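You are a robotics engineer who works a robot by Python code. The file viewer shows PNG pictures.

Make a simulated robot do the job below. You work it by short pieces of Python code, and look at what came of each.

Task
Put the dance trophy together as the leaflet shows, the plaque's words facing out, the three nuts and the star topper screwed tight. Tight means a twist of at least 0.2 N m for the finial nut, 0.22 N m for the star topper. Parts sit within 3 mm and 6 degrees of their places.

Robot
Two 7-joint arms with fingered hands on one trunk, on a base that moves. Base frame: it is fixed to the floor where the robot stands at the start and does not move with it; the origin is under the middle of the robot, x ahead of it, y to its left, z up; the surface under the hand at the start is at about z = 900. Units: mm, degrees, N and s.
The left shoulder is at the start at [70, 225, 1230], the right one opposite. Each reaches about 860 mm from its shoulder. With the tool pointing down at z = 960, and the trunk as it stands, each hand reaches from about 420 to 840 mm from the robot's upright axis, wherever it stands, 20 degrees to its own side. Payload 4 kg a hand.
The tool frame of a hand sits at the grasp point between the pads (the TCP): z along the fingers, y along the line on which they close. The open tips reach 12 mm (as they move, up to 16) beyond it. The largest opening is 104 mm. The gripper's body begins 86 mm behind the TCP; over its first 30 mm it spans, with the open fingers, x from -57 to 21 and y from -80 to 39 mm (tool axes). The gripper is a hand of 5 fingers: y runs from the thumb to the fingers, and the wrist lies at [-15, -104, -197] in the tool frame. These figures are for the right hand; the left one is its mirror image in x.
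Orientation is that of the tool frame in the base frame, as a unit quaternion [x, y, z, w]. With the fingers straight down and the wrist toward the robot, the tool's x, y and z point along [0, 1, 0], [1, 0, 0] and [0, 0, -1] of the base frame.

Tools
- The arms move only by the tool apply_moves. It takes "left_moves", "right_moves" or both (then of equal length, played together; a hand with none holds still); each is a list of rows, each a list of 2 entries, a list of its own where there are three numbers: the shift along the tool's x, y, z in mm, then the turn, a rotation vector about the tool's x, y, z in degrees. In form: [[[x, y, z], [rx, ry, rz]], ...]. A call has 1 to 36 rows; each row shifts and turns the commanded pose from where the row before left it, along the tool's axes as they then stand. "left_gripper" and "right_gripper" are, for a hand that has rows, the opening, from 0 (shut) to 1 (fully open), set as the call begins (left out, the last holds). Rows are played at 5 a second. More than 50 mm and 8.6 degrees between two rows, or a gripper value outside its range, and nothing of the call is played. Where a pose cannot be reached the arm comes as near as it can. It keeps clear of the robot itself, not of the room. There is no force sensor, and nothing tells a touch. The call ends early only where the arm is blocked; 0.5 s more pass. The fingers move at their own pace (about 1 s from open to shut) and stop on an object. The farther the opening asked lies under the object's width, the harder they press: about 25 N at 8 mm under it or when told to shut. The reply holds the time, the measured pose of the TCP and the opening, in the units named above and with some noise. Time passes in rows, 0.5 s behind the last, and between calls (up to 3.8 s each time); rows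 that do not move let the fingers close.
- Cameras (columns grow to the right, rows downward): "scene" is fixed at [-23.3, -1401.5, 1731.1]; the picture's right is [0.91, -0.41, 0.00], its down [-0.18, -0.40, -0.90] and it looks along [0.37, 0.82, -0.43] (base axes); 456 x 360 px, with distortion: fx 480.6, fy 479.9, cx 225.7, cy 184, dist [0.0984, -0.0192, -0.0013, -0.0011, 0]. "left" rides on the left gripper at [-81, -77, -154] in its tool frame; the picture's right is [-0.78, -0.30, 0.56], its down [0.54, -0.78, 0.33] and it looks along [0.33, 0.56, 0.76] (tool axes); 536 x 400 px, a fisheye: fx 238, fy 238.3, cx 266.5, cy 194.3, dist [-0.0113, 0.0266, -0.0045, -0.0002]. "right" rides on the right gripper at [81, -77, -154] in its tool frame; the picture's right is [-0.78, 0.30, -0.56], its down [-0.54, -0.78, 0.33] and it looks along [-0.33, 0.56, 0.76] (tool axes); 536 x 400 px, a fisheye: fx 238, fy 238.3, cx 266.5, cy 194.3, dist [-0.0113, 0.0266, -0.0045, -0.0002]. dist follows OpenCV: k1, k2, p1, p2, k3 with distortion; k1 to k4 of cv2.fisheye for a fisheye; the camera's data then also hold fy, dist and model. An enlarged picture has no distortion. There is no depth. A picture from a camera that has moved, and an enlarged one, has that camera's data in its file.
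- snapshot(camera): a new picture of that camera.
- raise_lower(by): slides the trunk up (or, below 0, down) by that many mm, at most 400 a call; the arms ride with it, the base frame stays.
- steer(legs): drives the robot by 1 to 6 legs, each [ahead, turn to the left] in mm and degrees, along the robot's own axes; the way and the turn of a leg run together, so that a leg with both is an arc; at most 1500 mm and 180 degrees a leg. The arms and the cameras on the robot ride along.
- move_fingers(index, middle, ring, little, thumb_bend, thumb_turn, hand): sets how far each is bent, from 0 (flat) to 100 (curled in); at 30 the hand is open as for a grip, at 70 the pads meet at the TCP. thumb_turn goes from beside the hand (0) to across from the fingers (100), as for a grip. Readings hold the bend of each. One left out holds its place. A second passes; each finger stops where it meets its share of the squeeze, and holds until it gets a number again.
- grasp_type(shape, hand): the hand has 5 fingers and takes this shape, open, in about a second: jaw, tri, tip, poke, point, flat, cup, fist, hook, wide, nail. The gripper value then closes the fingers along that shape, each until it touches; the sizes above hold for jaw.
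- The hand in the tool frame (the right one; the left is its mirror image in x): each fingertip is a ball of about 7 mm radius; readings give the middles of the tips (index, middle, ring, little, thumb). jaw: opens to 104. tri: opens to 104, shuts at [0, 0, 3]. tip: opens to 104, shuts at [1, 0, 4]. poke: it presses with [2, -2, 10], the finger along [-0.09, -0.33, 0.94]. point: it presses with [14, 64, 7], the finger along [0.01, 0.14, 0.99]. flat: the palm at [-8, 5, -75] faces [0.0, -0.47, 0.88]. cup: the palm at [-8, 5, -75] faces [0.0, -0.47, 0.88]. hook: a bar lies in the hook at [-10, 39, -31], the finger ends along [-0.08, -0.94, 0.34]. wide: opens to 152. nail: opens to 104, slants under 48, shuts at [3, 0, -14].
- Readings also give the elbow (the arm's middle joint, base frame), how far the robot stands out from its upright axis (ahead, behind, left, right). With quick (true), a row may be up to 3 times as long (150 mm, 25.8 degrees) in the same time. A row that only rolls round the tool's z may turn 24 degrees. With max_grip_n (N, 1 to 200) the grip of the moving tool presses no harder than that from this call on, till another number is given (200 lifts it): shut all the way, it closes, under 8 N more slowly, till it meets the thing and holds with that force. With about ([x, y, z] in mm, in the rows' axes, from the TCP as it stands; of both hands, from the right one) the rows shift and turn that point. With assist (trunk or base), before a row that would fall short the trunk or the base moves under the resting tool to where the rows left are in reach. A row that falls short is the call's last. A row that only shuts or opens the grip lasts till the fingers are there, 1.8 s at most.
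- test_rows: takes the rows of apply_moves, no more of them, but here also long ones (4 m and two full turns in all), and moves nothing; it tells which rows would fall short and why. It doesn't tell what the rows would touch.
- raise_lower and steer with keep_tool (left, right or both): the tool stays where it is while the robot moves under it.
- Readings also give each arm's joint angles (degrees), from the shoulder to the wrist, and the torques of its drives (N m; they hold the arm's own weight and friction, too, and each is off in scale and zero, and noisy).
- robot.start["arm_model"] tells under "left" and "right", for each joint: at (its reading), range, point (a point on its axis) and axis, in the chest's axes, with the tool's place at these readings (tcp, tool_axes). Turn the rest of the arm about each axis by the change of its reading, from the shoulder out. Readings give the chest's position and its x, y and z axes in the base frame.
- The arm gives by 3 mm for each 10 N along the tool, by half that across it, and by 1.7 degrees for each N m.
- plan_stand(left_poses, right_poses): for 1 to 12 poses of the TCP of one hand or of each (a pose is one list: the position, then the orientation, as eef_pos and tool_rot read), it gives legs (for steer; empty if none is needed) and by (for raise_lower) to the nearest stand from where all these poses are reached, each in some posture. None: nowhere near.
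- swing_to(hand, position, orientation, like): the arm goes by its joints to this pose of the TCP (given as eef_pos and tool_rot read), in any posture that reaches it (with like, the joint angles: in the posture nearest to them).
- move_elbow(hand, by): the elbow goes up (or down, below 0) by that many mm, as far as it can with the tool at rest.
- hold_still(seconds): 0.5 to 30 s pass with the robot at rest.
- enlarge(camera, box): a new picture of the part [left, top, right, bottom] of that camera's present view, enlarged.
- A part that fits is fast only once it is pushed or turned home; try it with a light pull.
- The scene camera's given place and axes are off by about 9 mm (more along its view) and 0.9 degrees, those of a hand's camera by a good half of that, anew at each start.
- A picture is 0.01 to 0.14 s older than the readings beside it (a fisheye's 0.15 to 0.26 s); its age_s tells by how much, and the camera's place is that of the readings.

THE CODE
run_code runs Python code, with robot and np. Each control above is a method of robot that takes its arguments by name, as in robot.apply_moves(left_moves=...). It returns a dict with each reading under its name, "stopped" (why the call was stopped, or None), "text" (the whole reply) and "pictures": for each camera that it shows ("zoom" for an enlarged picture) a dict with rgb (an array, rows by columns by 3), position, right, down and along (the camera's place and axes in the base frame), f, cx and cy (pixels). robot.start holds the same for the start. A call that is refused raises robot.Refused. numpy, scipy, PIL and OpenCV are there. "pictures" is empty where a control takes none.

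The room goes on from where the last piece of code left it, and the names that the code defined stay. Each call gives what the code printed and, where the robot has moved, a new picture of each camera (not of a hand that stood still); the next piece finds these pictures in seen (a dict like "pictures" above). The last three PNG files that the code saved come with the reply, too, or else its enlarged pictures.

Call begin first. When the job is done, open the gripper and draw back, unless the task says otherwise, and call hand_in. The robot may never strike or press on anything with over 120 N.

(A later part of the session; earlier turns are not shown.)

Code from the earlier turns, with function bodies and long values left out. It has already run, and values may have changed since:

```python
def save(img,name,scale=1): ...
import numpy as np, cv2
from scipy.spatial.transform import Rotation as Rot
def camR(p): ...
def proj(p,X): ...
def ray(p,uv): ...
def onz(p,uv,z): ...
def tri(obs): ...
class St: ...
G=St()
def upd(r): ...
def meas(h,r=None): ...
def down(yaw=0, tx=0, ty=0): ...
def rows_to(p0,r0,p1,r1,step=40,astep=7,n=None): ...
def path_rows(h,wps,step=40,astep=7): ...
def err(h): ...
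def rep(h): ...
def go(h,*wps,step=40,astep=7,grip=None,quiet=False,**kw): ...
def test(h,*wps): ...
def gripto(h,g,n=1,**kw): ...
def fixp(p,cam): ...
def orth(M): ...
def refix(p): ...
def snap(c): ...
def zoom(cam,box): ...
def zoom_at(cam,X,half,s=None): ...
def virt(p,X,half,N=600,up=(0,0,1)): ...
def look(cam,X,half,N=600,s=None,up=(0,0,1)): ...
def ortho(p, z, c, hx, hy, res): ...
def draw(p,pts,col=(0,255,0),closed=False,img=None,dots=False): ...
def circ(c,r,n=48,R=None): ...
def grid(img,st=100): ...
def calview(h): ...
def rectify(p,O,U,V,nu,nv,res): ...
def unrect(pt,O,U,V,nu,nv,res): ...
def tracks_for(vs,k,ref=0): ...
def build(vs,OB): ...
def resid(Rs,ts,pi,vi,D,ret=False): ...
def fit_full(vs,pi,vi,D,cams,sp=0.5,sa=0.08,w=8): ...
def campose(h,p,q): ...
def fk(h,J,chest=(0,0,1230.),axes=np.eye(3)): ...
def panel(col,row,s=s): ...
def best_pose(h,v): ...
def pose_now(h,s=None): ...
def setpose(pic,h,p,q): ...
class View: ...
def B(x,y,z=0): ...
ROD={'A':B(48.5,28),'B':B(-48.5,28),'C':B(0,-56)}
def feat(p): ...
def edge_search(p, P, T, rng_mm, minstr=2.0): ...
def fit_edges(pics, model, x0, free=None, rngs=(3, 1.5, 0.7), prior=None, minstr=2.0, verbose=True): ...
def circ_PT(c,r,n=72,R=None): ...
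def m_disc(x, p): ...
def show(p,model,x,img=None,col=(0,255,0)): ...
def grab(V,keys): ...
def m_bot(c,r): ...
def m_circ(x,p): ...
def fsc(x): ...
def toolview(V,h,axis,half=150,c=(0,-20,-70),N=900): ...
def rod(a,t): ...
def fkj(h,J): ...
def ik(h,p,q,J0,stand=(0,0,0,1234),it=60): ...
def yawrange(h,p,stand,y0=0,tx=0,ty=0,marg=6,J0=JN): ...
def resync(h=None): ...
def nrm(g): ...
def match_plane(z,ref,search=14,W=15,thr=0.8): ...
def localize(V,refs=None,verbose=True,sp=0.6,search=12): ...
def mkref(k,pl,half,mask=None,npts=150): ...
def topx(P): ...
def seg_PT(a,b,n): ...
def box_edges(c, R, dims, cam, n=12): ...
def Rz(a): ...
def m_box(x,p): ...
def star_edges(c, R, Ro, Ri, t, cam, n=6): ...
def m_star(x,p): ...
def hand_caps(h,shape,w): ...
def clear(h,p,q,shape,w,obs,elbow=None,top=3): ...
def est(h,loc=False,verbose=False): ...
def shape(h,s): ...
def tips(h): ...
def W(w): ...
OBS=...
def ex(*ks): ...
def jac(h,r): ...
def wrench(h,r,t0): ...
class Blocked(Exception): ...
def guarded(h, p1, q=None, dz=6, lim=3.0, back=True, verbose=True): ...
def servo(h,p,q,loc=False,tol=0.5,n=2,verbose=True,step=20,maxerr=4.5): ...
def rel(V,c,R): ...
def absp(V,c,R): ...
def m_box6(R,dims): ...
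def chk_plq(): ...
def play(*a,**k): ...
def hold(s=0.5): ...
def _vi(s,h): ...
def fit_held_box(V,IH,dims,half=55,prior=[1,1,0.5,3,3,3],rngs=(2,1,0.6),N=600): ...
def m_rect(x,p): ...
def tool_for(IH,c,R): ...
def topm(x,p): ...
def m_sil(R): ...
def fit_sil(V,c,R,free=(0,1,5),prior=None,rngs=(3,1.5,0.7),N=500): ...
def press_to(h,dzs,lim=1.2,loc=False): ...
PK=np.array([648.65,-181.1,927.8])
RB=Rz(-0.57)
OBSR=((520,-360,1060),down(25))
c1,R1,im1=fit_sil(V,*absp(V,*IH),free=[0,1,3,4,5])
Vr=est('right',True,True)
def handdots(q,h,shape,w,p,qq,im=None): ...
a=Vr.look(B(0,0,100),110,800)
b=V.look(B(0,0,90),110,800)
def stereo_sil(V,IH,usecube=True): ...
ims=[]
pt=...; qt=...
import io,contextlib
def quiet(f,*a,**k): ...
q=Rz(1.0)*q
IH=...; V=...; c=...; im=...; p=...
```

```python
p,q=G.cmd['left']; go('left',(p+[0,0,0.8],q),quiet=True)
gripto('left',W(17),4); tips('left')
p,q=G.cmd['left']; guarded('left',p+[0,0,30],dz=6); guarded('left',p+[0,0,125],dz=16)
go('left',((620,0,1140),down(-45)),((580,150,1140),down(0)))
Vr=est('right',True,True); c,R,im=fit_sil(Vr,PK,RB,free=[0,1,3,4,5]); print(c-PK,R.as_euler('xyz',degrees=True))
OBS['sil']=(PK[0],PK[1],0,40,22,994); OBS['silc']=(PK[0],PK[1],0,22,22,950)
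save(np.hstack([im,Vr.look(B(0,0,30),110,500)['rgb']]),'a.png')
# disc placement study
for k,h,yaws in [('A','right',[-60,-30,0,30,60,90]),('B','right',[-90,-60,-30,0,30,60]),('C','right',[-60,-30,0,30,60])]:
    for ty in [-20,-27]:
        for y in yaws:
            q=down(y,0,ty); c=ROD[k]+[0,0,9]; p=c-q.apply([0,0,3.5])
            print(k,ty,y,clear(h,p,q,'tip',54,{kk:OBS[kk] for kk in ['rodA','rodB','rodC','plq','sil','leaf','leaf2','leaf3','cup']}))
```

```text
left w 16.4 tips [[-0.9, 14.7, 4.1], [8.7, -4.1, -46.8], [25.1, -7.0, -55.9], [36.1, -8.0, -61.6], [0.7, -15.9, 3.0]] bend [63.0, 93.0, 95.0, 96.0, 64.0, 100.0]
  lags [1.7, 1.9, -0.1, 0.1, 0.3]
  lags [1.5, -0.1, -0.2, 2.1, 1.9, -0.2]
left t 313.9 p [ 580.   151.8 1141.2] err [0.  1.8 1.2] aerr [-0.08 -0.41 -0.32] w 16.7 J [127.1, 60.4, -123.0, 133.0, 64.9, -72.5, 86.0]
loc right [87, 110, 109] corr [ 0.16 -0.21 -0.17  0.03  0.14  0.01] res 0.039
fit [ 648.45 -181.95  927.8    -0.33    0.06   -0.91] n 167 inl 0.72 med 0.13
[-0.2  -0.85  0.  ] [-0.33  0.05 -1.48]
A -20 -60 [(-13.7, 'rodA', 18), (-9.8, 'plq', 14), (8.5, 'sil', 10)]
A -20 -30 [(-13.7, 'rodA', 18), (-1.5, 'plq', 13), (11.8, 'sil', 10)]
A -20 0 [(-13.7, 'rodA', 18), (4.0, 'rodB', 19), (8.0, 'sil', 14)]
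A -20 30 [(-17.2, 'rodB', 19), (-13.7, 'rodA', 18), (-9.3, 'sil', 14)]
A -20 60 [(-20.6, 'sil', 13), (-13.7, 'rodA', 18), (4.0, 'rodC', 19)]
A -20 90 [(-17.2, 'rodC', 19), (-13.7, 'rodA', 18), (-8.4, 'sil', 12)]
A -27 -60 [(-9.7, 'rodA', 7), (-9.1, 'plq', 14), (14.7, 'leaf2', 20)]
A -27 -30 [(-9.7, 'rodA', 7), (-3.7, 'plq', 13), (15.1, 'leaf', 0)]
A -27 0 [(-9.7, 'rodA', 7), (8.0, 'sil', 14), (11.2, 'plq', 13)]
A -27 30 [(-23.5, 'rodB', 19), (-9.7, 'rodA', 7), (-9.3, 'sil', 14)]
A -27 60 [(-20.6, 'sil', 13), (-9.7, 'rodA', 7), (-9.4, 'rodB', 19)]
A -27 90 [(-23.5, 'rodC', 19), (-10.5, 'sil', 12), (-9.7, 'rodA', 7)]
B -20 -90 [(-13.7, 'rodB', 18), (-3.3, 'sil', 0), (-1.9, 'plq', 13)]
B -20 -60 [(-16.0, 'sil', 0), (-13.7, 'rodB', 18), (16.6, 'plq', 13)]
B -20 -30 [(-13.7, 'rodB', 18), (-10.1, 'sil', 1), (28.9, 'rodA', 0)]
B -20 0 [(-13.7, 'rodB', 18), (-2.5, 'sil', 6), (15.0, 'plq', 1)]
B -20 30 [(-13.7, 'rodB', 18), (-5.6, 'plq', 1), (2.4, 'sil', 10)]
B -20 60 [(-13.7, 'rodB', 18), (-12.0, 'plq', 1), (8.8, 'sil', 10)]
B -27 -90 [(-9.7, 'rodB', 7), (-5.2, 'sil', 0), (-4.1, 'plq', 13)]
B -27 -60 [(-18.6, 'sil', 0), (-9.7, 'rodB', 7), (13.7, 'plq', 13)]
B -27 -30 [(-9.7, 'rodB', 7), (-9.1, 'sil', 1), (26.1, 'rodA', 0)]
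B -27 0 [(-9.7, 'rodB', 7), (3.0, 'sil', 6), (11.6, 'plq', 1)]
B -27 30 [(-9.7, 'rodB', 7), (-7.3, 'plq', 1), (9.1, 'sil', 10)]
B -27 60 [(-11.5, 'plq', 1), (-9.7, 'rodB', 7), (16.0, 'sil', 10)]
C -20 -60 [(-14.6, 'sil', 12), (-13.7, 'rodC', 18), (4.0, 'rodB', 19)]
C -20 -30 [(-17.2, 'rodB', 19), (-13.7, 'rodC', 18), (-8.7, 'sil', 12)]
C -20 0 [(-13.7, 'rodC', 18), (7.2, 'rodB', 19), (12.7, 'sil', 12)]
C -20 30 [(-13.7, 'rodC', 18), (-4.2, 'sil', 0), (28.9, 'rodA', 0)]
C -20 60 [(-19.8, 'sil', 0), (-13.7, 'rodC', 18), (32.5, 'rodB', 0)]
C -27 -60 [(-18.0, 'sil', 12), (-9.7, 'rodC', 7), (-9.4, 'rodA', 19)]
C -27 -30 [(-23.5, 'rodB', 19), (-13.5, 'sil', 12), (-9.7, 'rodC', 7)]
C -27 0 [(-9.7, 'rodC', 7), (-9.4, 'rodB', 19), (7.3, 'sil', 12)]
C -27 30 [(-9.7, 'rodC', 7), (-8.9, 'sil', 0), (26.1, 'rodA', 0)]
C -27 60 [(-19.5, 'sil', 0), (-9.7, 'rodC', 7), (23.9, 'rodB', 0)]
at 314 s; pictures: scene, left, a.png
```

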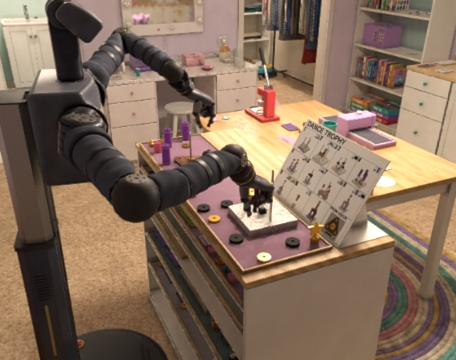

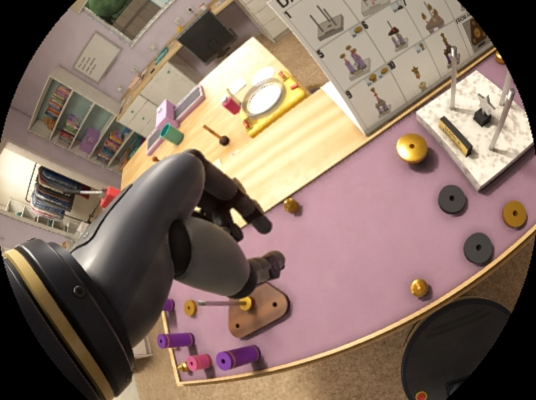

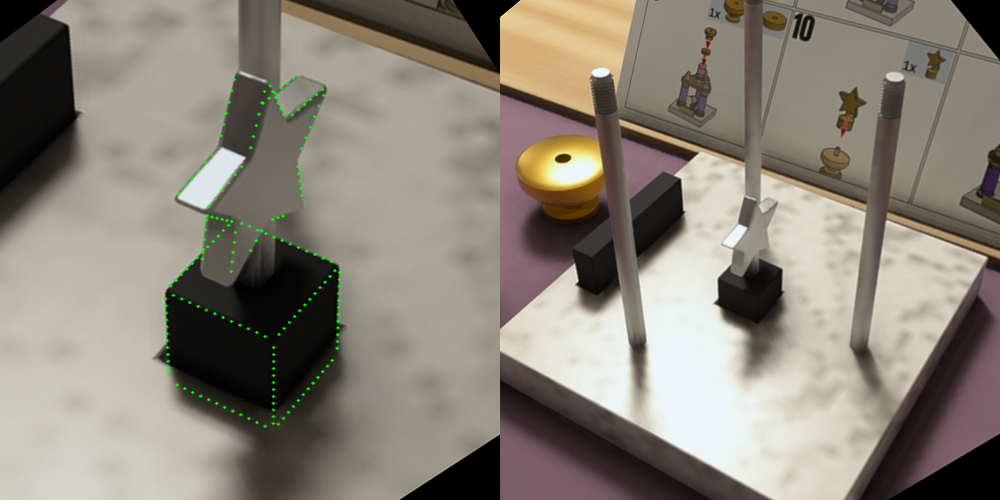

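```python
near={kk:OBS[kk] for kk in ['rodA','rodB','rodC','plq','sil','silc','leaf','leaf2','leaf3','cup']}
near['sil']=(PK[0],PK[1],0,40,8,994)
stand=(79.5,-0.4,-10.1,1294)
for k in 'ABC':
    for h in ['right','left']:
        for ty in [22,28]:
            row=[]
            for y in range(-120,121,15):
                q=down(y,0,ty*(1 if h=='right' else -1)); p=ROD[k]+[0,0,9]-q.apply([0,0,3.5])
                cl=min(clear(h,p+[0,0,dz],q,'tip',54,near,top=1)[0] for dz in [0,25,50,80])
                if cl[0]>3: row.append((y,cl[0],cl[1]))
            print(k,h,ty,row)
```

```text
A right 22 [(90, 3.3, 'leaf')]
A right 28 []
A left 22 [(-90, 3.3, 'leaf'), (-15, 9.6, 'rodA'), (0, 8.3, 'silc')]
A left 28 [(-15, 7.9, 'plq'), (0, 7.8, 'plq')]
B right 22 [(-90, 6.1, 'plq'), (-75, 9.6, 'rodB')]
B right 28 [(-90, 6.1, 'plq'), (-75, 11.5, 'sil')]
B left 22 [(0, 5.4, 'plq'), (15, 5.4, 'plq'), (90, 6.4, 'plq'), (105, 9.6, 'rodB')]
B left 28 [(90, 6.4, 'plq'), (105, 11.0, 'sil')]
C right 22 [(-60, 8.4, 'silc'), (-45, 9.6, 'rodC'), (-30, 9.6, 'rodC'), (-15, 9.6, 'rodC'), (0, 9.6, 'rodC'), (15, 9.6, 'rodC'), (30, 9.6, 'rodC'), (45, 9.6, 'rodC'), (60, 4.5, 'sil')]
C right 28 [(-60, 8.5, 'silc'), (-45, 12.8, 'rodC'), (-30, 12.8, 'rodC'), (-15, 12.8, 'rodC'), (0, 12.8, 'rodC'), (15, 12.8, 'rodC'), (30, 12.8, 'rodC'), (45, 12.8, 'rodC'), (60, 5.4, 'sil')]
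C left 22 [(-120, 7.9, 'silc'), (120, 5.0, 'sil')]
C left 28 [(120, 5.9, 'sil')]
at 314 s; pictures: none, as the robot has not moved
```

```python
src11=r'''
PART={'black':dict(h=12,circ=[(21.9,12,'top',60),(4.47,12,'top',30),(21.9,0,'bot',60)],sil=[(22,0,12)],r=22),
      'gold':dict(h=10,circ=[(19.9,10,'top',60),(4.47,10,'top',30),(19.9,0,'bot',60)],sil=[(20,0,10)],r=20)}
def lathe(spec,c,R,cam):
    Ps=[];Ts=[];Ms=[]; ax=R.apply([0,0,1.]); c=np.asarray(c,float)
    d=cam-c; d=d-(d@ax)*ax; D=np.linalg.norm(d); d=d/D; w=np.cross(ax,d)
    for r,z,kind,n in spec['circ']:
        P,T,E=circ_PT(c+ax*z,r,n,R); Ps.append(P);Ts.append(T)
        Ms.append(np.ones(n,bool) if kind=='top' else (E@d>r/D+0.1 if kind=='bot' else E@d>-0.45))
    for r,z0,z1 in spec['sil']:
        s=min(r/D,0.95); n=int(max(4,(z1-z0)/3))
        for sg in (-1,1):
            o=r*(s*d+sg*np.sqrt(1-s*s)*w); P,T=seg_PT(c+o+ax*z0,c+o+ax*z1,n); Ps.append(P);Ts.append(T);Ms.append(np.full(n,D>1.5*r))
    return np.vstack(Ps),np.vstack(Ts),np.concatenate(Ms)
def tiltR(ax):
    ax=np.asarray(ax,float); v=np.cross([0,0,1.],ax); s=np.linalg.norm(v)
    return Rot.from_rotvec(v/(s+1e-12)*np.arctan2(s,ax[2]))
def m_lathe(spec): return lambda x,p: lathe(spec,x[:3],Rot.from_rotvec([x[3],x[4],0],degrees=True),p['position'])
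def fit_part(Vs,kind,c,ax=(0,0,1),free=(0,1),rngs=(3,1.5,0.7),N=450,prior=None,minstr=1.0,verbose=True):
    spec=PART[kind]; c=np.asarray(c,float); ax=np.asarray(ax,float); t=tiltR(ax).as_rotvec(degrees=True); m=m_lathe(spec)
    half=max(spec['r']*1.5,spec['h']*0.65+8); qs=[V.look(c+ax*spec['h']/2,half,N) for V in Vs]
    x=fit_edges([q['src'] for q in qs],m,[*c,t[0],t[1]],free=free,rngs=rngs,minstr=minstr,prior=prior,verbose=verbose)
    return x[:3],Rot.from_rotvec([x[3],x[4],0],degrees=True).apply([0,0,1.]),np.hstack([show(q,m,x) for q in qs])
def relv(V,c,ax): return V.q.inv().apply(np.asarray(c)-V.p),V.q.inv().apply(ax)
def absv(V,ih): return V.p+V.q.apply(ih[0]),V.q.apply(ih[1])
def tool_round(ih,c,qnom):
    # tool pose near qnom that puts the held part upright with its bottom centre at c
    q=tiltR(qnom.apply(ih[1])).inv()*qnom
    return np.asarray(c,float)-q.apply(ih[0]),q
def tiltdeg(ax): return np.degrees(np.arcsin(np.asarray(ax)[:2]))
def approach(h,kind,c,q,zg,w,shp,above=40,yoff=0.0,loc=False,skip=()):
    # bring the open fingers round the standing part; zg = height of the fingertip middles above the part's bottom
    ims=[]; c=np.array(c,float); tp=lambda c: c+[0,0,zg]-q.apply([0,yoff,3.5])
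    try:
        V=servo(h,tp(c)+[0,0,above],q,loc=loc,n=1,maxerr=8,verbose=False); c1,_,im=fit_part([V],kind,c); ims.append(im)
        assert np.linalg.norm(c1-c)<4,'part not where expected'; c=c1
        zc=PART[kind]['h']-zg+12
        if zc<above-4: guarded(h,tp(c)+[0,0,zc],dz=7)
        V=servo(h,tp(c)+[0,0,zc],q,loc=loc,n=1,verbose=False); c1,_,im=fit_part([V],kind,c); ims.append(im)
        assert np.linalg.norm(c1-c)<2.5,'part moved'; c=c1
        guarded(h,tp(c)+[0,0,2],dz=5); V=servo(h,tp(c),q,loc=loc,n=2,verbose=False,tol=0.6); c1,_,im=fit_part([V],kind,c); ims.append(im)
        assert np.linalg.norm(c1-c)<2.5,'part moved'; c=c1
        print('grasp point in tool',V.q.inv().apply(c+[0,0,zg]-V.p)); tips(h)
    finally:
        G.ims=ims
        if ims: save(np.hstack(ims),'a.png')
    return V,c
def grasp_lift(h,kind,V,c,force,lift=25):
    ih=relv(V,c,[0,0,1.]); gripto(h,0,6,max_grip_n=force); tips(h)
    assert G.S[h+'_gripper_width']>2*PART[kind].get('rg',PART[kind]['r'])-7,'missed'
    p,q=G.cmd[h]; go(h,(p+[0,0,lift],q),step=7,quiet=True); V=View(h); tips(h)
    c,ax,im=fit_part([V],kind,*absv(V,ih),free=[0,1,3,4]); ih=relv(V,c,ax); print('in hand',ih[0],'tilt',tiltdeg(ax))
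    save(np.hstack(G.ims+[im]),'a.png')
    return ih
'''
open('/workdir/rnd.py','w').write(src11); exec(src11)
ZMAT=908.8
qq=down(-10,0,-23); c=np.array([578.8,-48.9,ZMAT])
print(clear('left',c+[0,0,8.5]-qq.apply([0,0,3.5]),qq,'tip',60,ex('k1','mat')))
print(test('left',(c+[0,0,80],qq),(c+[0,0,10],qq),(c+[0,0,190],qq),(ROD['A']+[0,0,160],qq),(ROD['A']+[0,0,10],qq)))
go('left',(c+[0,20,130],qq),(c+[0,0,55],qq,20),grip=W(60))
V,c=approach('left','black',c,qq,8.6,60,'tip',yoff=-0.7)
```

```text
[(14.2, 'cup', 1), (16.0, 'k2', 14), (32.1, 'marble', 1)]
every row is in reach
left fingertips at the last pose, as now bent (base frame): [[711.0, -159.0, 939.0], [698.0, -128.0, 983.0], [698.0, -109.0, 985.0], [698.0, -97.0, 985.0], [681.0, -153.0, 940.0]]
left t 316.9 p [579.5 -49.4 962.2] err [ 0.7 -0.5 -1.6] aerr [ 0.17  0.14 -0.21] w 60.2 J [89.0, 36.0, -118.1, 116.6, 27.6, -49.5, 118.9]
fit [578.49 -49.83 908.8    0.     0.  ] n 114 inl 0.82 med 0.072
  lags [-1.2, 0.4, -0.5, -1.0]
fit [578.52 -49.61 908.8    0.     0.  ] n 118 inl 0.83 med 0.07
  lags [0.1, -0.7, -1.0]
fit [578.16 -49.2  908.8    0.     0.  ] n 117 inl 0.78 med 0.13
grasp point in tool [ 0.13 -1.25  3.15]
left w 60.2 tips [[0.0, 36.3, 4.0], [8.7, -4.1, -46.8], [25.1, -7.0, -55.9], [36.1, -10.5, -61.0], [0.1, -37.9, 3.4]] bend [46.0, 93.0, 95.0, 96.0, 47.0, 100.0]
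at 326 s; pictures: scene, left, a.png
```

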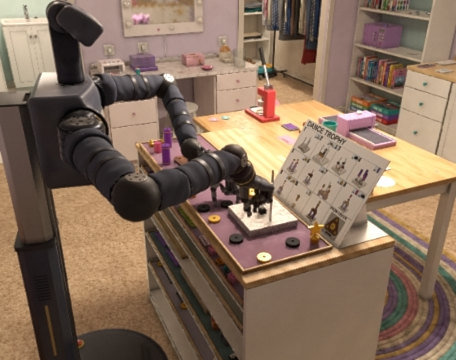

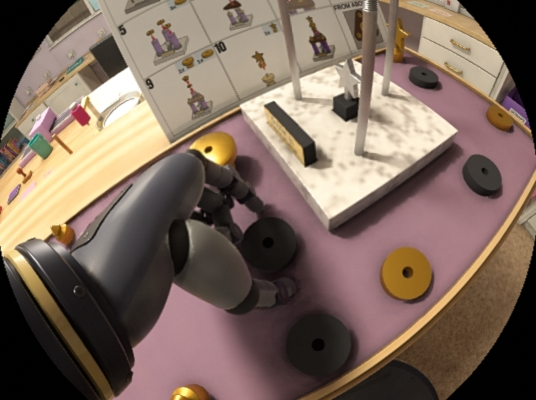

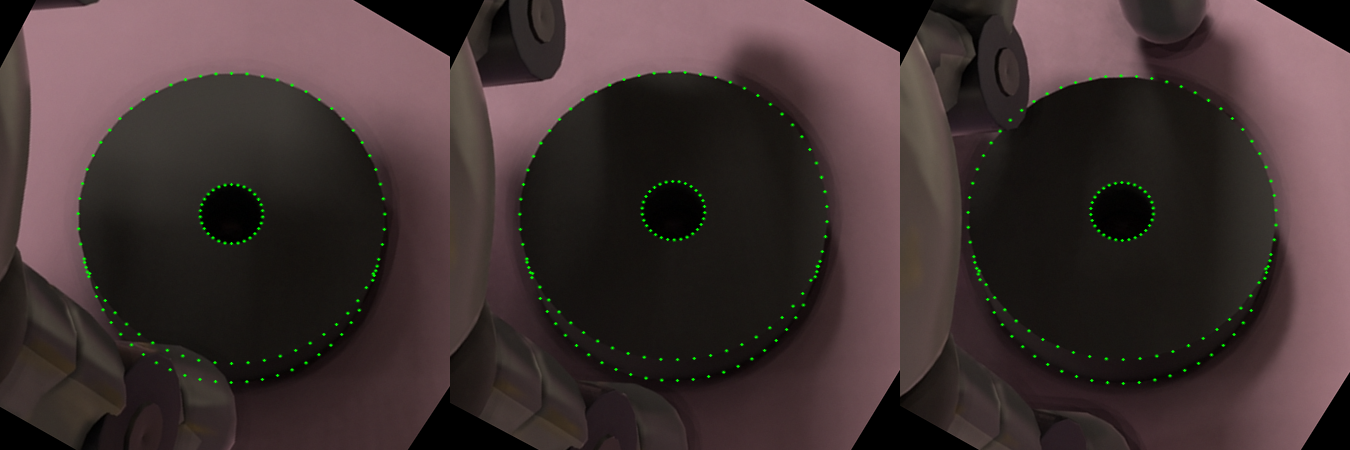

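```python
ih=grasp_lift('left','black',V,c,10)
```

```text
left w 36.4 tips [[0.2, 21.9, 3.7], [7.8, -2.8, -55.1], [25.1, -6.1, -63.2], [36.7, -7.4, -67.9], [-0.3, -30.4, 2.5]] bend [58.0, 98.0, 100.0, 100.0, 55.0, 100.0]
Traceback (most recent call last):
  File "code55", line 2, in <module>
    ih=grasp_lift('left','black',V,c,10)
AssertionError: missed
at 329 s; pictures: scene, left
```

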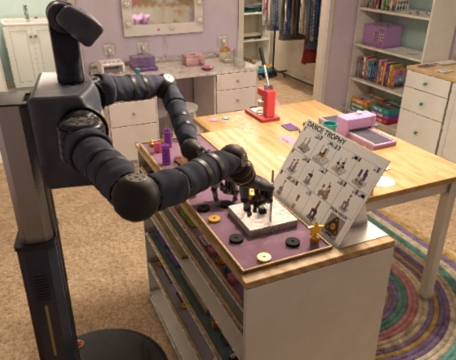

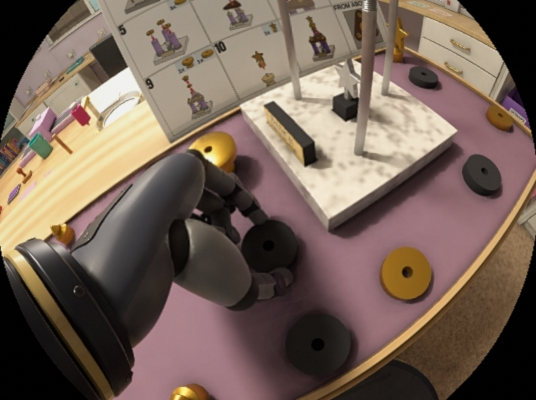

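```python
hold(1.0); tips('left'); V=View('left'); Vr=est('right',True)
c1,ax,im=fit_part([V],'black',c-V.q.apply([0,3,0]),free=[0,1,3,4]); print(c1,tiltdeg(ax),V.q.inv().apply(c1+[0,0,8.6]-V.p))
a=V.look(c1+[0,0,8],45,700); b=Vr.look(c1+[0,0,8],45,700)
T=V.p+V.q.apply(np.array(G.S['left_fingertips']))[[0,4]]; print(T)
save(np.hstack([draw(a,T,dots=True),draw(b,T,dots=True)]),'a.png')
```

```text
left w 36.4 tips [[0.2, 21.9, 3.7], [7.2, -2.7, -56.1], [25.1, -6.1, -63.2], [36.7, -7.4, -67.9], [-0.3, -30.4, 2.5]] bend [58.0, 99.0, 100.0, 100.0, 55.0, 100.0]
fit [575.61 -48.72 908.79  -0.52   1.02] n 117 inl 0.76 med 0.096
[575.61 -48.72 908.79] [1.02 0.52] [ 0.3  -3.79  3.17]
[[600.84 -53.53 917.04]
 [549.36 -44.32 918.12]]
at 330 s; pictures: scene, a.png
```

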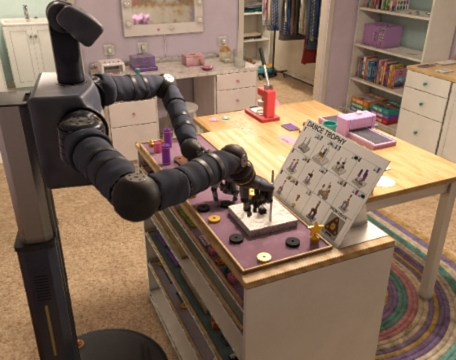

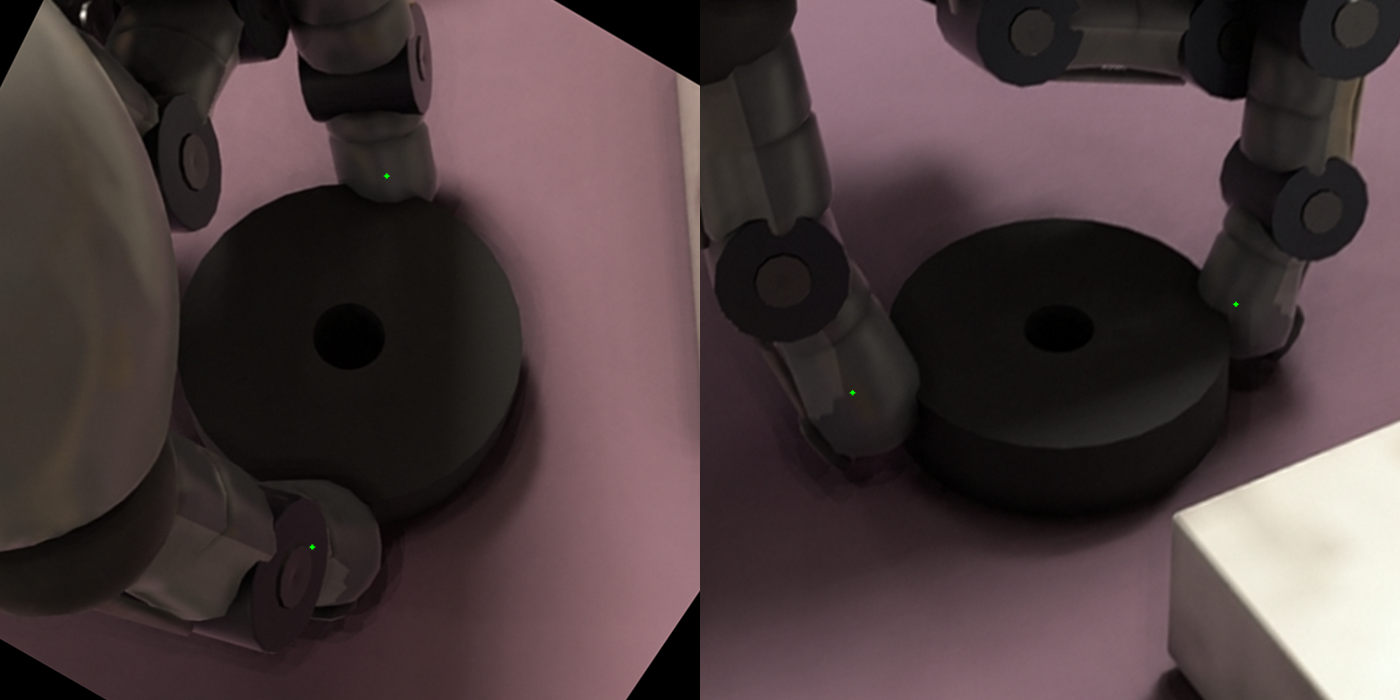

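```python
ih=relv(V,c1,[0,0,1.])
p,q=G.cmd['left']; go('left',(p+[0,0,25],q),step=7); V=View('left'); tips('left'); Vr=est('right',True)
c2,ax,im=fit_part([V,Vr],'black',*absv(V,ih),free=range(5)); ih=relv(V,c2,ax); print(ih,tiltdeg(ax))
save(im,'a.png',1.5)
```

```text
left t 330.8 p [581.5 -48.1 945.2] err [ 1.93  0.23 -0.16] aerr [0.14 0.   0.18] w 36.0 J [85.8, 35.8, -118.2, 114.6, 23.9, -48.8, 119.8]
left w 36.0 tips [[0.2, 21.9, 3.7], [7.2, -2.7, -56.1], [25.1, -6.1, -63.2], [36.7, -7.4, -67.9], [-0.3, -30.4, 2.5]] bend [58.0, 99.0, 100.0, 100.0, 55.0, 100.0]
fit [577.11 -48.42 933.08  -0.39   1.61] n 237 inl 0.6 med 0.162
(array([ 3.94, -3.45, 11.56]), array([-0.38,  0.03, -0.93])) [1.61 0.39]
at 331 s; pictures: scene, left, a.png
```

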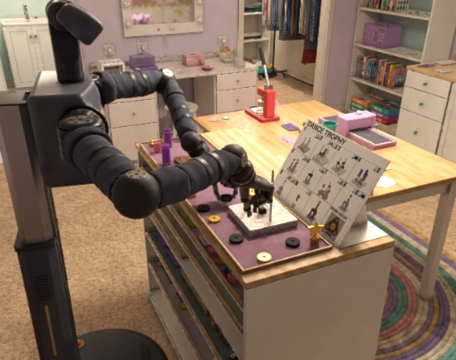

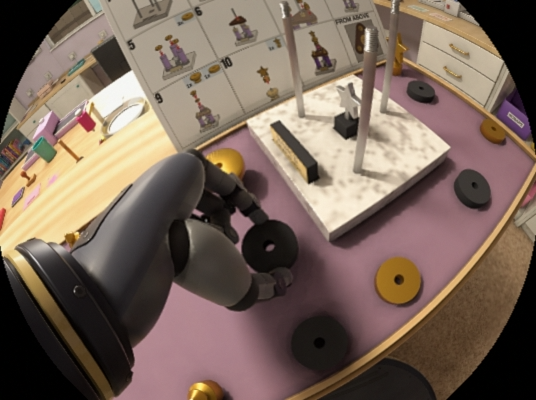

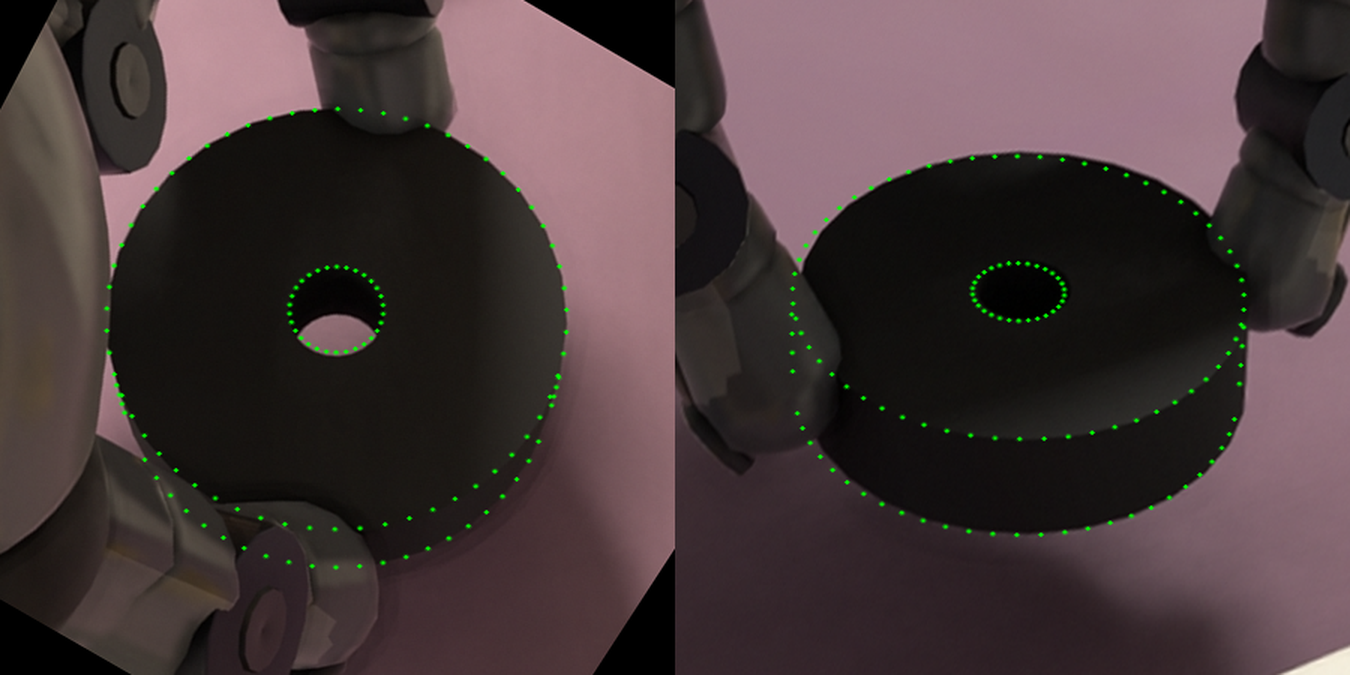

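```python
src12=r'''
def other(h): return 'right' if h=='left' else 'left'
def see(h,kind,ih,stereo=True,free=None,rngs=(2,1,0.6),verbose=False,prior=None):
    V=est(h,True); Vs=[V]
    if stereo: Vs.append(est(other(h),True))
    c,ax,im=fit_part(Vs,kind,*absv(V,ih),free=free or (range(5) if stereo else [0,1,3,4]),rngs=rngs,verbose=verbose,prior=prior)
    return V,c,ax,im,Vs
def align(h,kind,ih,T,qn,hs=(10,2.5,2),stereo=True,tol=0.35,tilt=True):
    # T: point (rod tip); brings the part's bottom centre hs above it
    T=np.asarray(T,float)
    V,c,ax,im,Vs=see(h,kind,ih,stereo); ih=relv(V,c,ax); print('  at',c-T,tiltdeg(ax),'ih',ih[0])
    hs=list(hs)+[hs[-1]]*3
    for i,hh in enumerate(hs):
        if i>=len(hs)-3 and np.linalg.norm((c-T)[:2])<tol: break
        assert np.linalg.norm(V.p-G.cmd[h][0])<8
        G.cmd[h]=(V.p,V.q)
        if tilt and i<2: p,q=tool_round(ih,T+[0,0,hh],qn)
        else: q=V.q; p=V.p+(T+[0,0,hh]-c)
        go(h,(p,q),step=8,quiet=True)
        V,c,ax,im,Vs=see(h,kind,ih,stereo); ih=relv(V,c,ax); print('  at',c-T,tiltdeg(ax),'ih',ih[0])
    G.cmd[h]=(V.p,V.q); save(im,'a.png',1.3)
    return ih,c,ax
def lower(h,kind,ih,c,T,zs,stereo=True,lim=1.6,slip=1.3,gain=0.6):
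    # lowers the part's bottom to the heights zs (relative to T), keeping it centred
    T=np.asarray(T,float); p,q=G.cmd[h]; off=p[2]-c[2]; ih0=ih; e=(T-c)[:2]
    try:
        for z in zs:
            p=np.array([p[0]+gain*e[0],p[1]+gain*e[1],T[2]+z+off]); go(h,(p,q),step=4,quiet=True)
            V,c,ax,im,Vs=see(h,kind,ih,stereo); ih=relv(V,c,ax); lag=c[2]-T[2]-z; e=(T-c)[:2]
            hx=(V.p+V.q.apply(ih0[0])-T)[:2]
            if c[2]<T[2]-3: e=np.clip(-hx,-1,1)
            print('  z',z,'part',c-T,'tilt',tiltdeg(ax),'lag',round(lag,1),'hand xy',hx,'slip',ih[0]-ih0[0])
            if lag>lim or np.abs(tiltdeg(ax)).max()>7: print('  resistance'); return ih,c,ax,False
    finally: save(im,'a.png',1.3)
    return ih,c,ax,True
'''
open('/workdir/put.py','w').write(src12); exec(src12)
go('right',((520,-350,1130),down(25)))
TA=ROD['A']+[0,0,134]
p,q=tool_round(ih,TA+[0,0,18],qq)
go('left',((581,-48,p[2]),q),(p,q),step=20)
ih,c,ax=align('left','black',ih,TA,qq)
```

```text
right t 332.0 p [ 519.8 -348.2 1131.8] err [-0.2  1.8  1.8] aerr [-0.06 -0.1  -0.09] w 10.3 J [94.8, 74.1, -88.5, 117.7, 87.9, -58.2, 10.1]
left t 335.8 p [ 703.3 -152.3 1098.1] err [2.74 1.33 0.  ] aerr [-0.12  0.26  0.13] w 36.0 J [102.8, 17.7, -112.4, 86.4, 64.9, -42.9, 93.8]
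  at [ 3.18  0.98 17.57] [-0.92  0.34] ih [ 4.12 -3.08 11.92]
  at [ 0.21 -0.34 10.58] [-0.29 -0.01] ih [ 4.1  -3.06 11.91]
  at [-0.22 -0.41  2.01] [-0.23 -0.22] ih [ 4.16 -3.07 11.94]
  at [0.32 0.21 2.89] [-0.17  0.07] ih [ 4.11 -3.09 11.89]
  at [0.1  0.09 2.04] [-0.17 -0.22] ih [ 4.13 -3.06 11.9 ]
at 341 s; pictures: scene, right, left, a.png
```

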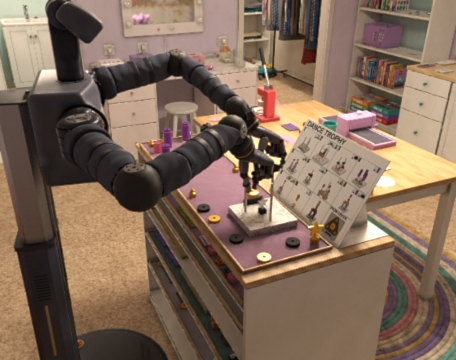

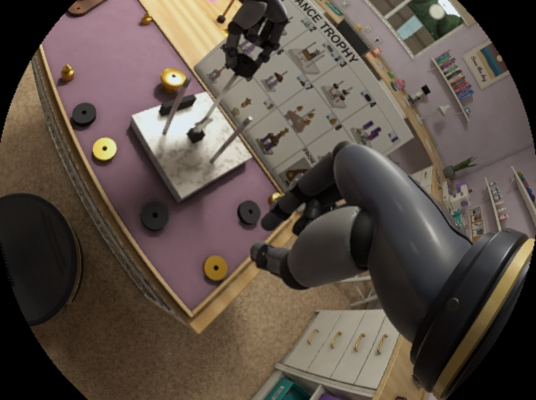

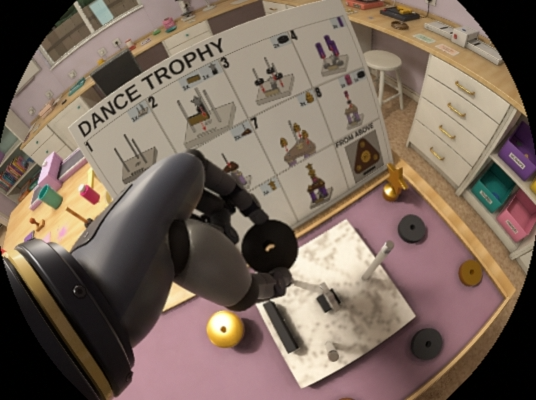

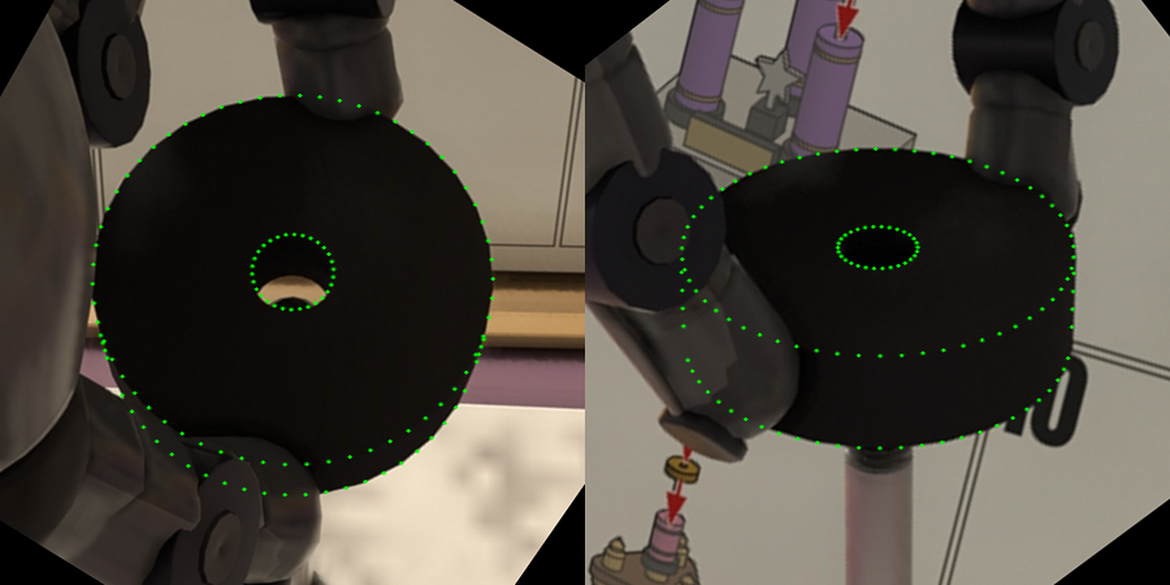

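```python
ih,c,ax,ok=lower('left','black',ih,c,TA,[-0.5,-3,-6,-11,-18,-28,-40,-52,-64])
V=View('left'); Vr=View('right')
save(np.hstack([V.look(c+[0,0,40],75,700)['rgb'],Vr.look(c+[0,0,40],90,700)['rgb']]),'b.png')
```

```text
z -0.5 part [-0.33 -0.26 -0.72] tilt [-0.25 -0.02] lag -0.2 hand xy [-0.32 -0.24] slip [-0.05 -0.01 -0.05]
  z -3 part [ 0.28  0.43 -3.05] tilt [-0.23 -0.  ] lag -0.0 hand xy [0.32 0.45] slip [-0.01 -0.03  0.03]
  z -6 part [-0.4   0.75 -6.4 ] tilt [-0.25 -0.02] lag -0.4 hand xy [-0.39  0.78] slip [-0.03 -0.01  0.01]
  z -11 part [ -0.97   0.15 -11.19] tilt [-0.23 -0.08] lag -0.2 hand xy [-1.09  0.15] slip [-0.01  0.11 -0.07]
  z -18 part [ -0.85  -0.14 -18.2 ] tilt [-0.27  0.15] lag -0.2 hand xy [-0.86 -0.13] slip [-0.02  0.01 -0.03]
  z -28 part [  0.55   0.31 -28.3 ] tilt [-0.4   0.24] lag -0.3 hand xy [0.42 0.37] slip [-0.02  0.14  0.04]
  z -40 part [ -0.06  -0.81 -40.28] tilt [-0.08  0.19] lag -0.3 hand xy [-0.15 -0.77] slip [-0.01  0.09  0.03]
  z -52 part [ -0.41  -0.51 -53.17] tilt [-0.39  0.23] lag -1.2 hand xy [-0.51 -0.5 ] slip [ 0.   0.1 -0. ]
  z -64 part [  0.01   0.19 -64.84] tilt [-0.5   0.35] lag -0.8 hand xy [-0.14  0.2 ] slip [0.07 0.15 0.14]
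at 353 s; pictures: scene, left, a.png, b.png
```

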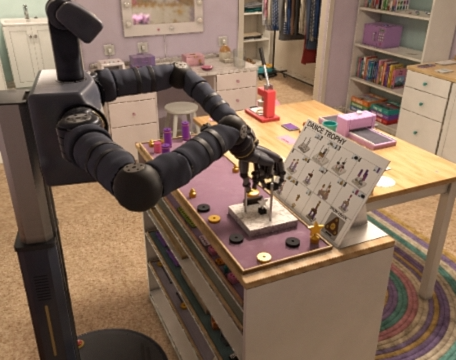

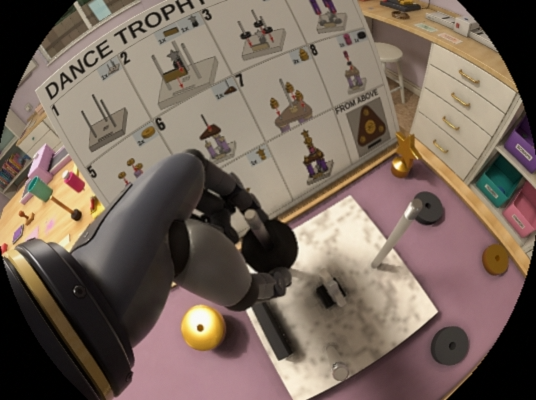

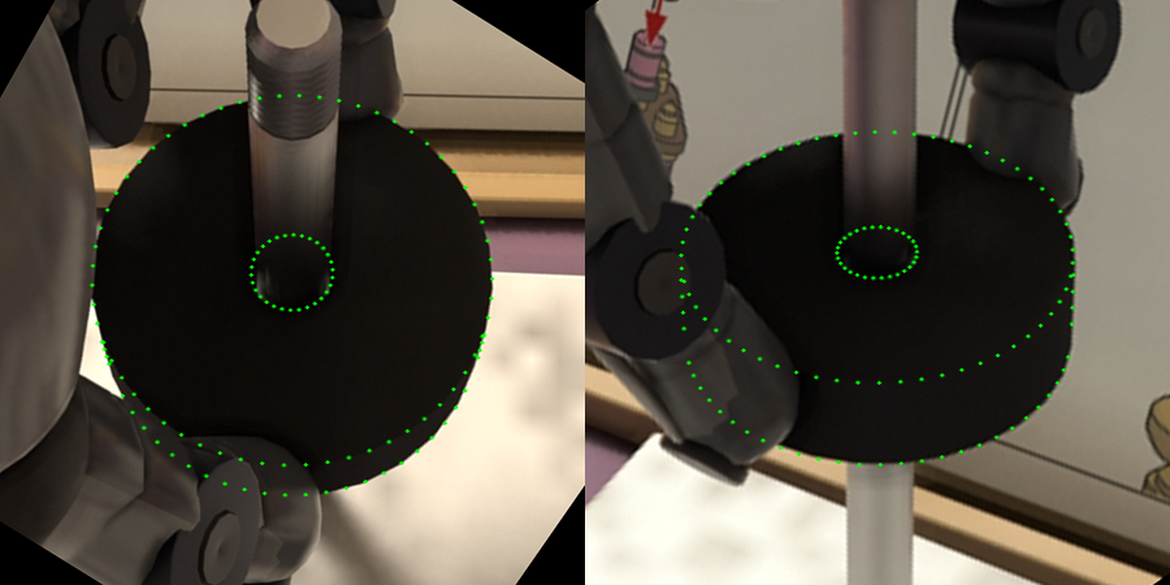

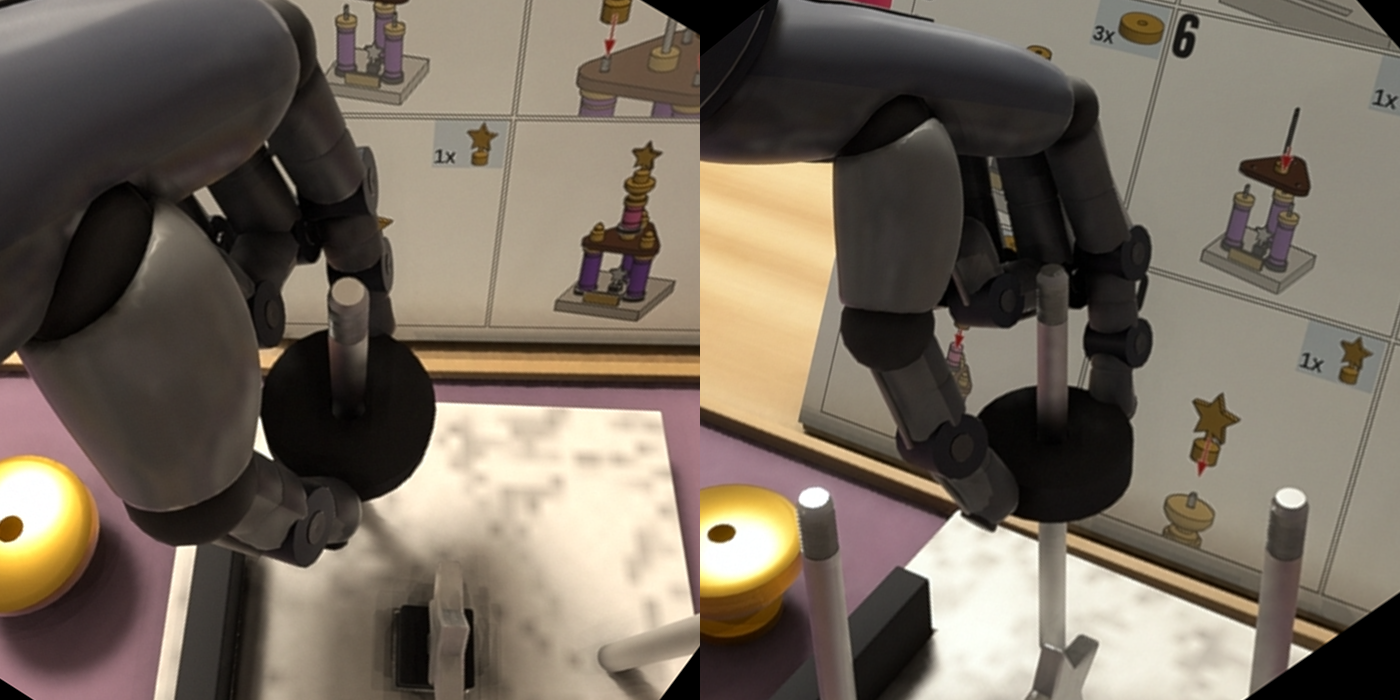

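```python
p,q=G.cmd['left']
for dz in [20,45,68]: print(clear('left',p-[0,0,dz],q,'tip',52,near))
ih,c,ax,ok=lower('left','black',ih,c,TA,[-75,-85,-92,-99,-106])
V=View('left'); Vr=View('right')
save(np.hstack([V.look(TA-[0,0,20],60,700)['rgb'],Vr.look(c+[0,0,50],90,700)['rgb']]),'b.png')
```

```text
[(9.6, 'rodA', 4), (19.6, 'sil', 14), (26.7, 'leaf', 1)]
[(9.6, 'rodA', 4), (19.0, 'leaf', 1), (19.6, 'sil', 14)]
[(9.6, 'rodA', 4), (14.4, 'leaf', 0), (14.5, 'silc', 14)]
  z -75 part [  0.36  -0.53 -74.49] tilt [-0.22  0.05] lag 0.5 hand xy [ 0.37 -0.56] slip [ 0.01 -0.02 -0.04]
  z -85 part [ -0.4   -0.57 -84.26] tilt [-0.22  0.03] lag 0.7 hand xy [-0.34 -0.62] slip [-0.01 -0.07 -0.11]
  z -92 part [  0.54   0.42 -91.08] tilt [-0.3   0.17] lag 0.9 hand xy [0.57 0.43] slip [-0.06 -0.03 -0.09]
  z -99 part [ -0.51   0.48 -98.22] tilt [-0.16  0.15] lag 0.8 hand xy [-0.43  0.48] slip [-0.07 -0.08 -0.12]
  z -106 part [   0.31    0.13 -104.74] tilt [-0.25  0.11] lag 1.3 hand xy [0.39 0.11] slip [-0.03 -0.08 -0.09]
at 360 s; pictures: scene, left, a.png, b.png
```

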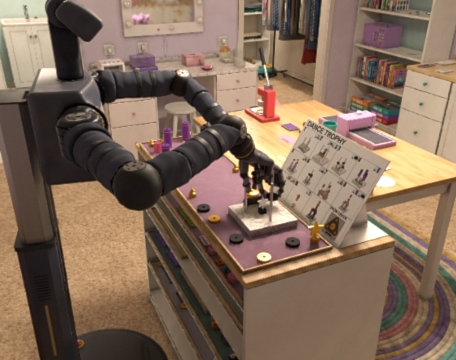

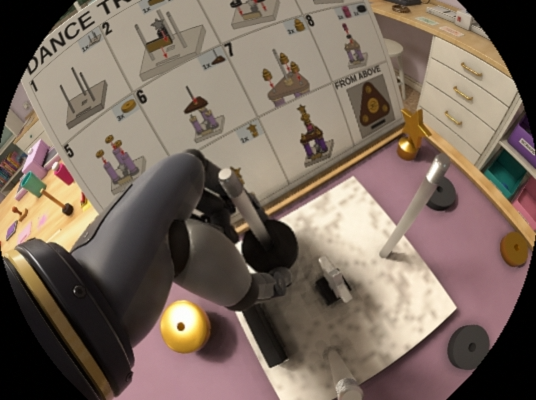

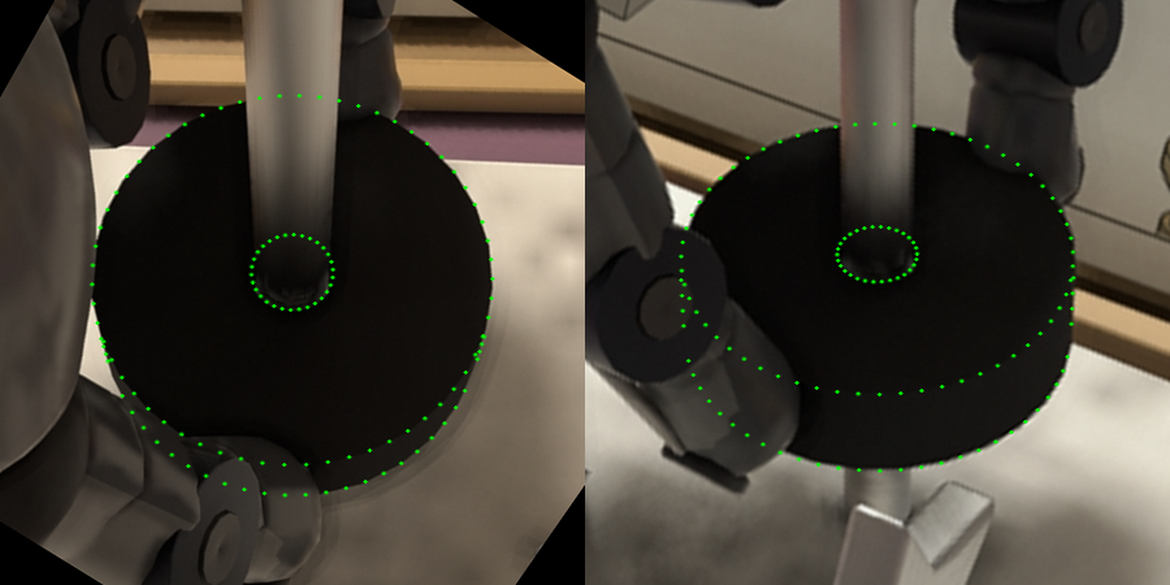

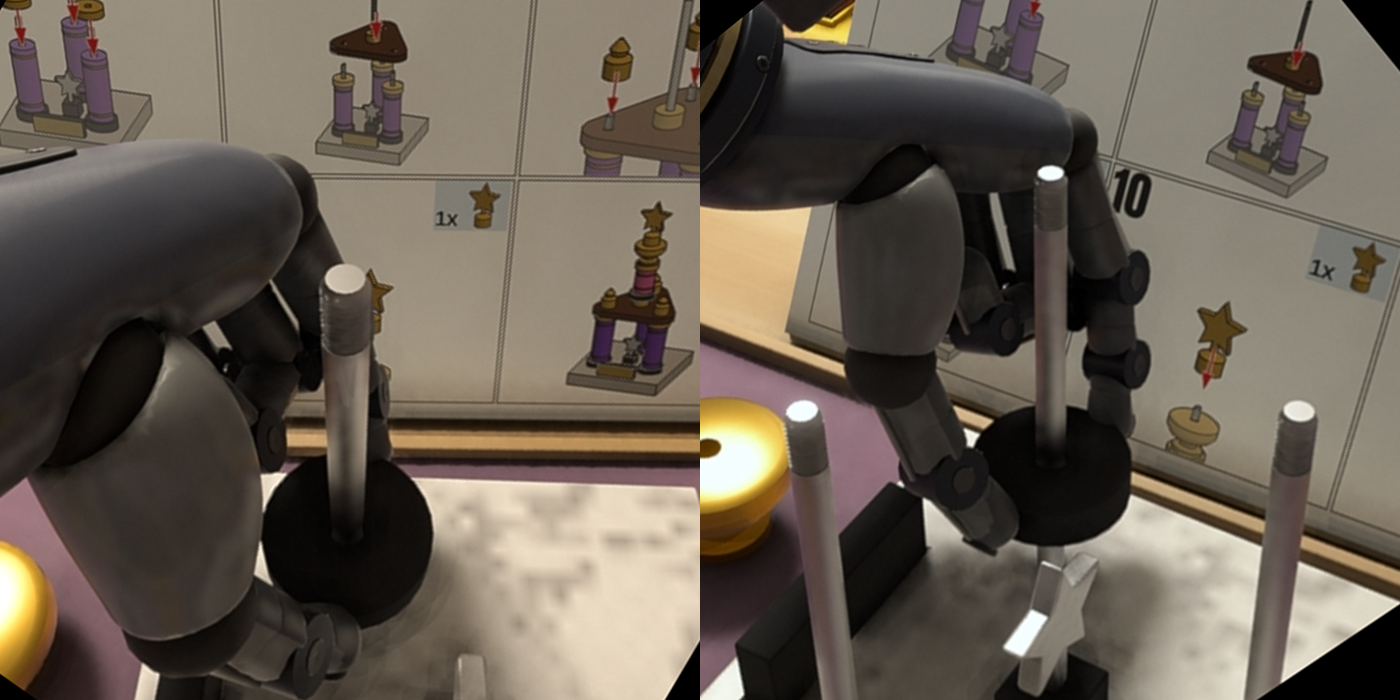

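```python
ih,c,ax,ok=lower('left','black',ih,c,TA,[-115,-124,-130,-133])
assert c[2]<936.5
def release(h,w,up,dz=10,force=None):
    gripto(h,W(w),4); tips(h)
    p,q=G.cmd[h]; guarded(h,p+[0,0,min(20,up)],dz=7)
    if up>20: guarded(h,p+[0,0,up],dz=18)
release('left',55,150)
V=est('left',True); Vr=est('right',True)
c,ax,im=fit_part([V,Vr],'black',ROD['A'],free=range(5)); print(c-ROD['A'],tiltdeg(ax)); save(im,'a.png')
OBS.pop('k1')
```

```text
z -115 part [  -0.25   -0.09 -115.63] tilt [-0.23  0.23] lag -0.6 hand xy [-0.24 -0.06] slip [-0.06 -0.01 -0.05]
  z -124 part [   0.21    0.39 -124.91] tilt [0.07 0.12] lag -0.9 hand xy [0.29 0.41] slip [-0.05 -0.07 -0.05]
  z -130 part [  -0.14    0.38 -130.42] tilt [-0.53  0.18] lag -0.4 hand xy [-0.23  0.44] slip [-0.04  0.1   0.03]
  z -133 part [  -0.2     0.14 -133.62] tilt [-0.44  0.28] lag -0.6 hand xy [-0.29  0.2 ] slip [-0.03  0.1   0.04]
left w 57.4 tips [[-0.2, 34.8, 4.5], [8.4, -4.7, -46.7], [24.5, -7.2, -54.7], [37.6, -8.9, -61.4], [-0.3, -37.5, 3.5]] bend [48.0, 93.0, 95.0, 96.0, 47.0, 100.0]
  lags [2.8, 0.4, 0.7]
  lags [0.3, 1.1, -0.9, -1.9, -0.3, 0.1, -0.7, 1.2]
fit [ 697.82 -154.09  933.91   -0.14   -0.05] n 215 inl 0.73 med 0.102
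[ 0.4  -0.28  0.11] [-0.05  0.14]
at 374 s; pictures: scene, left, a.png
```

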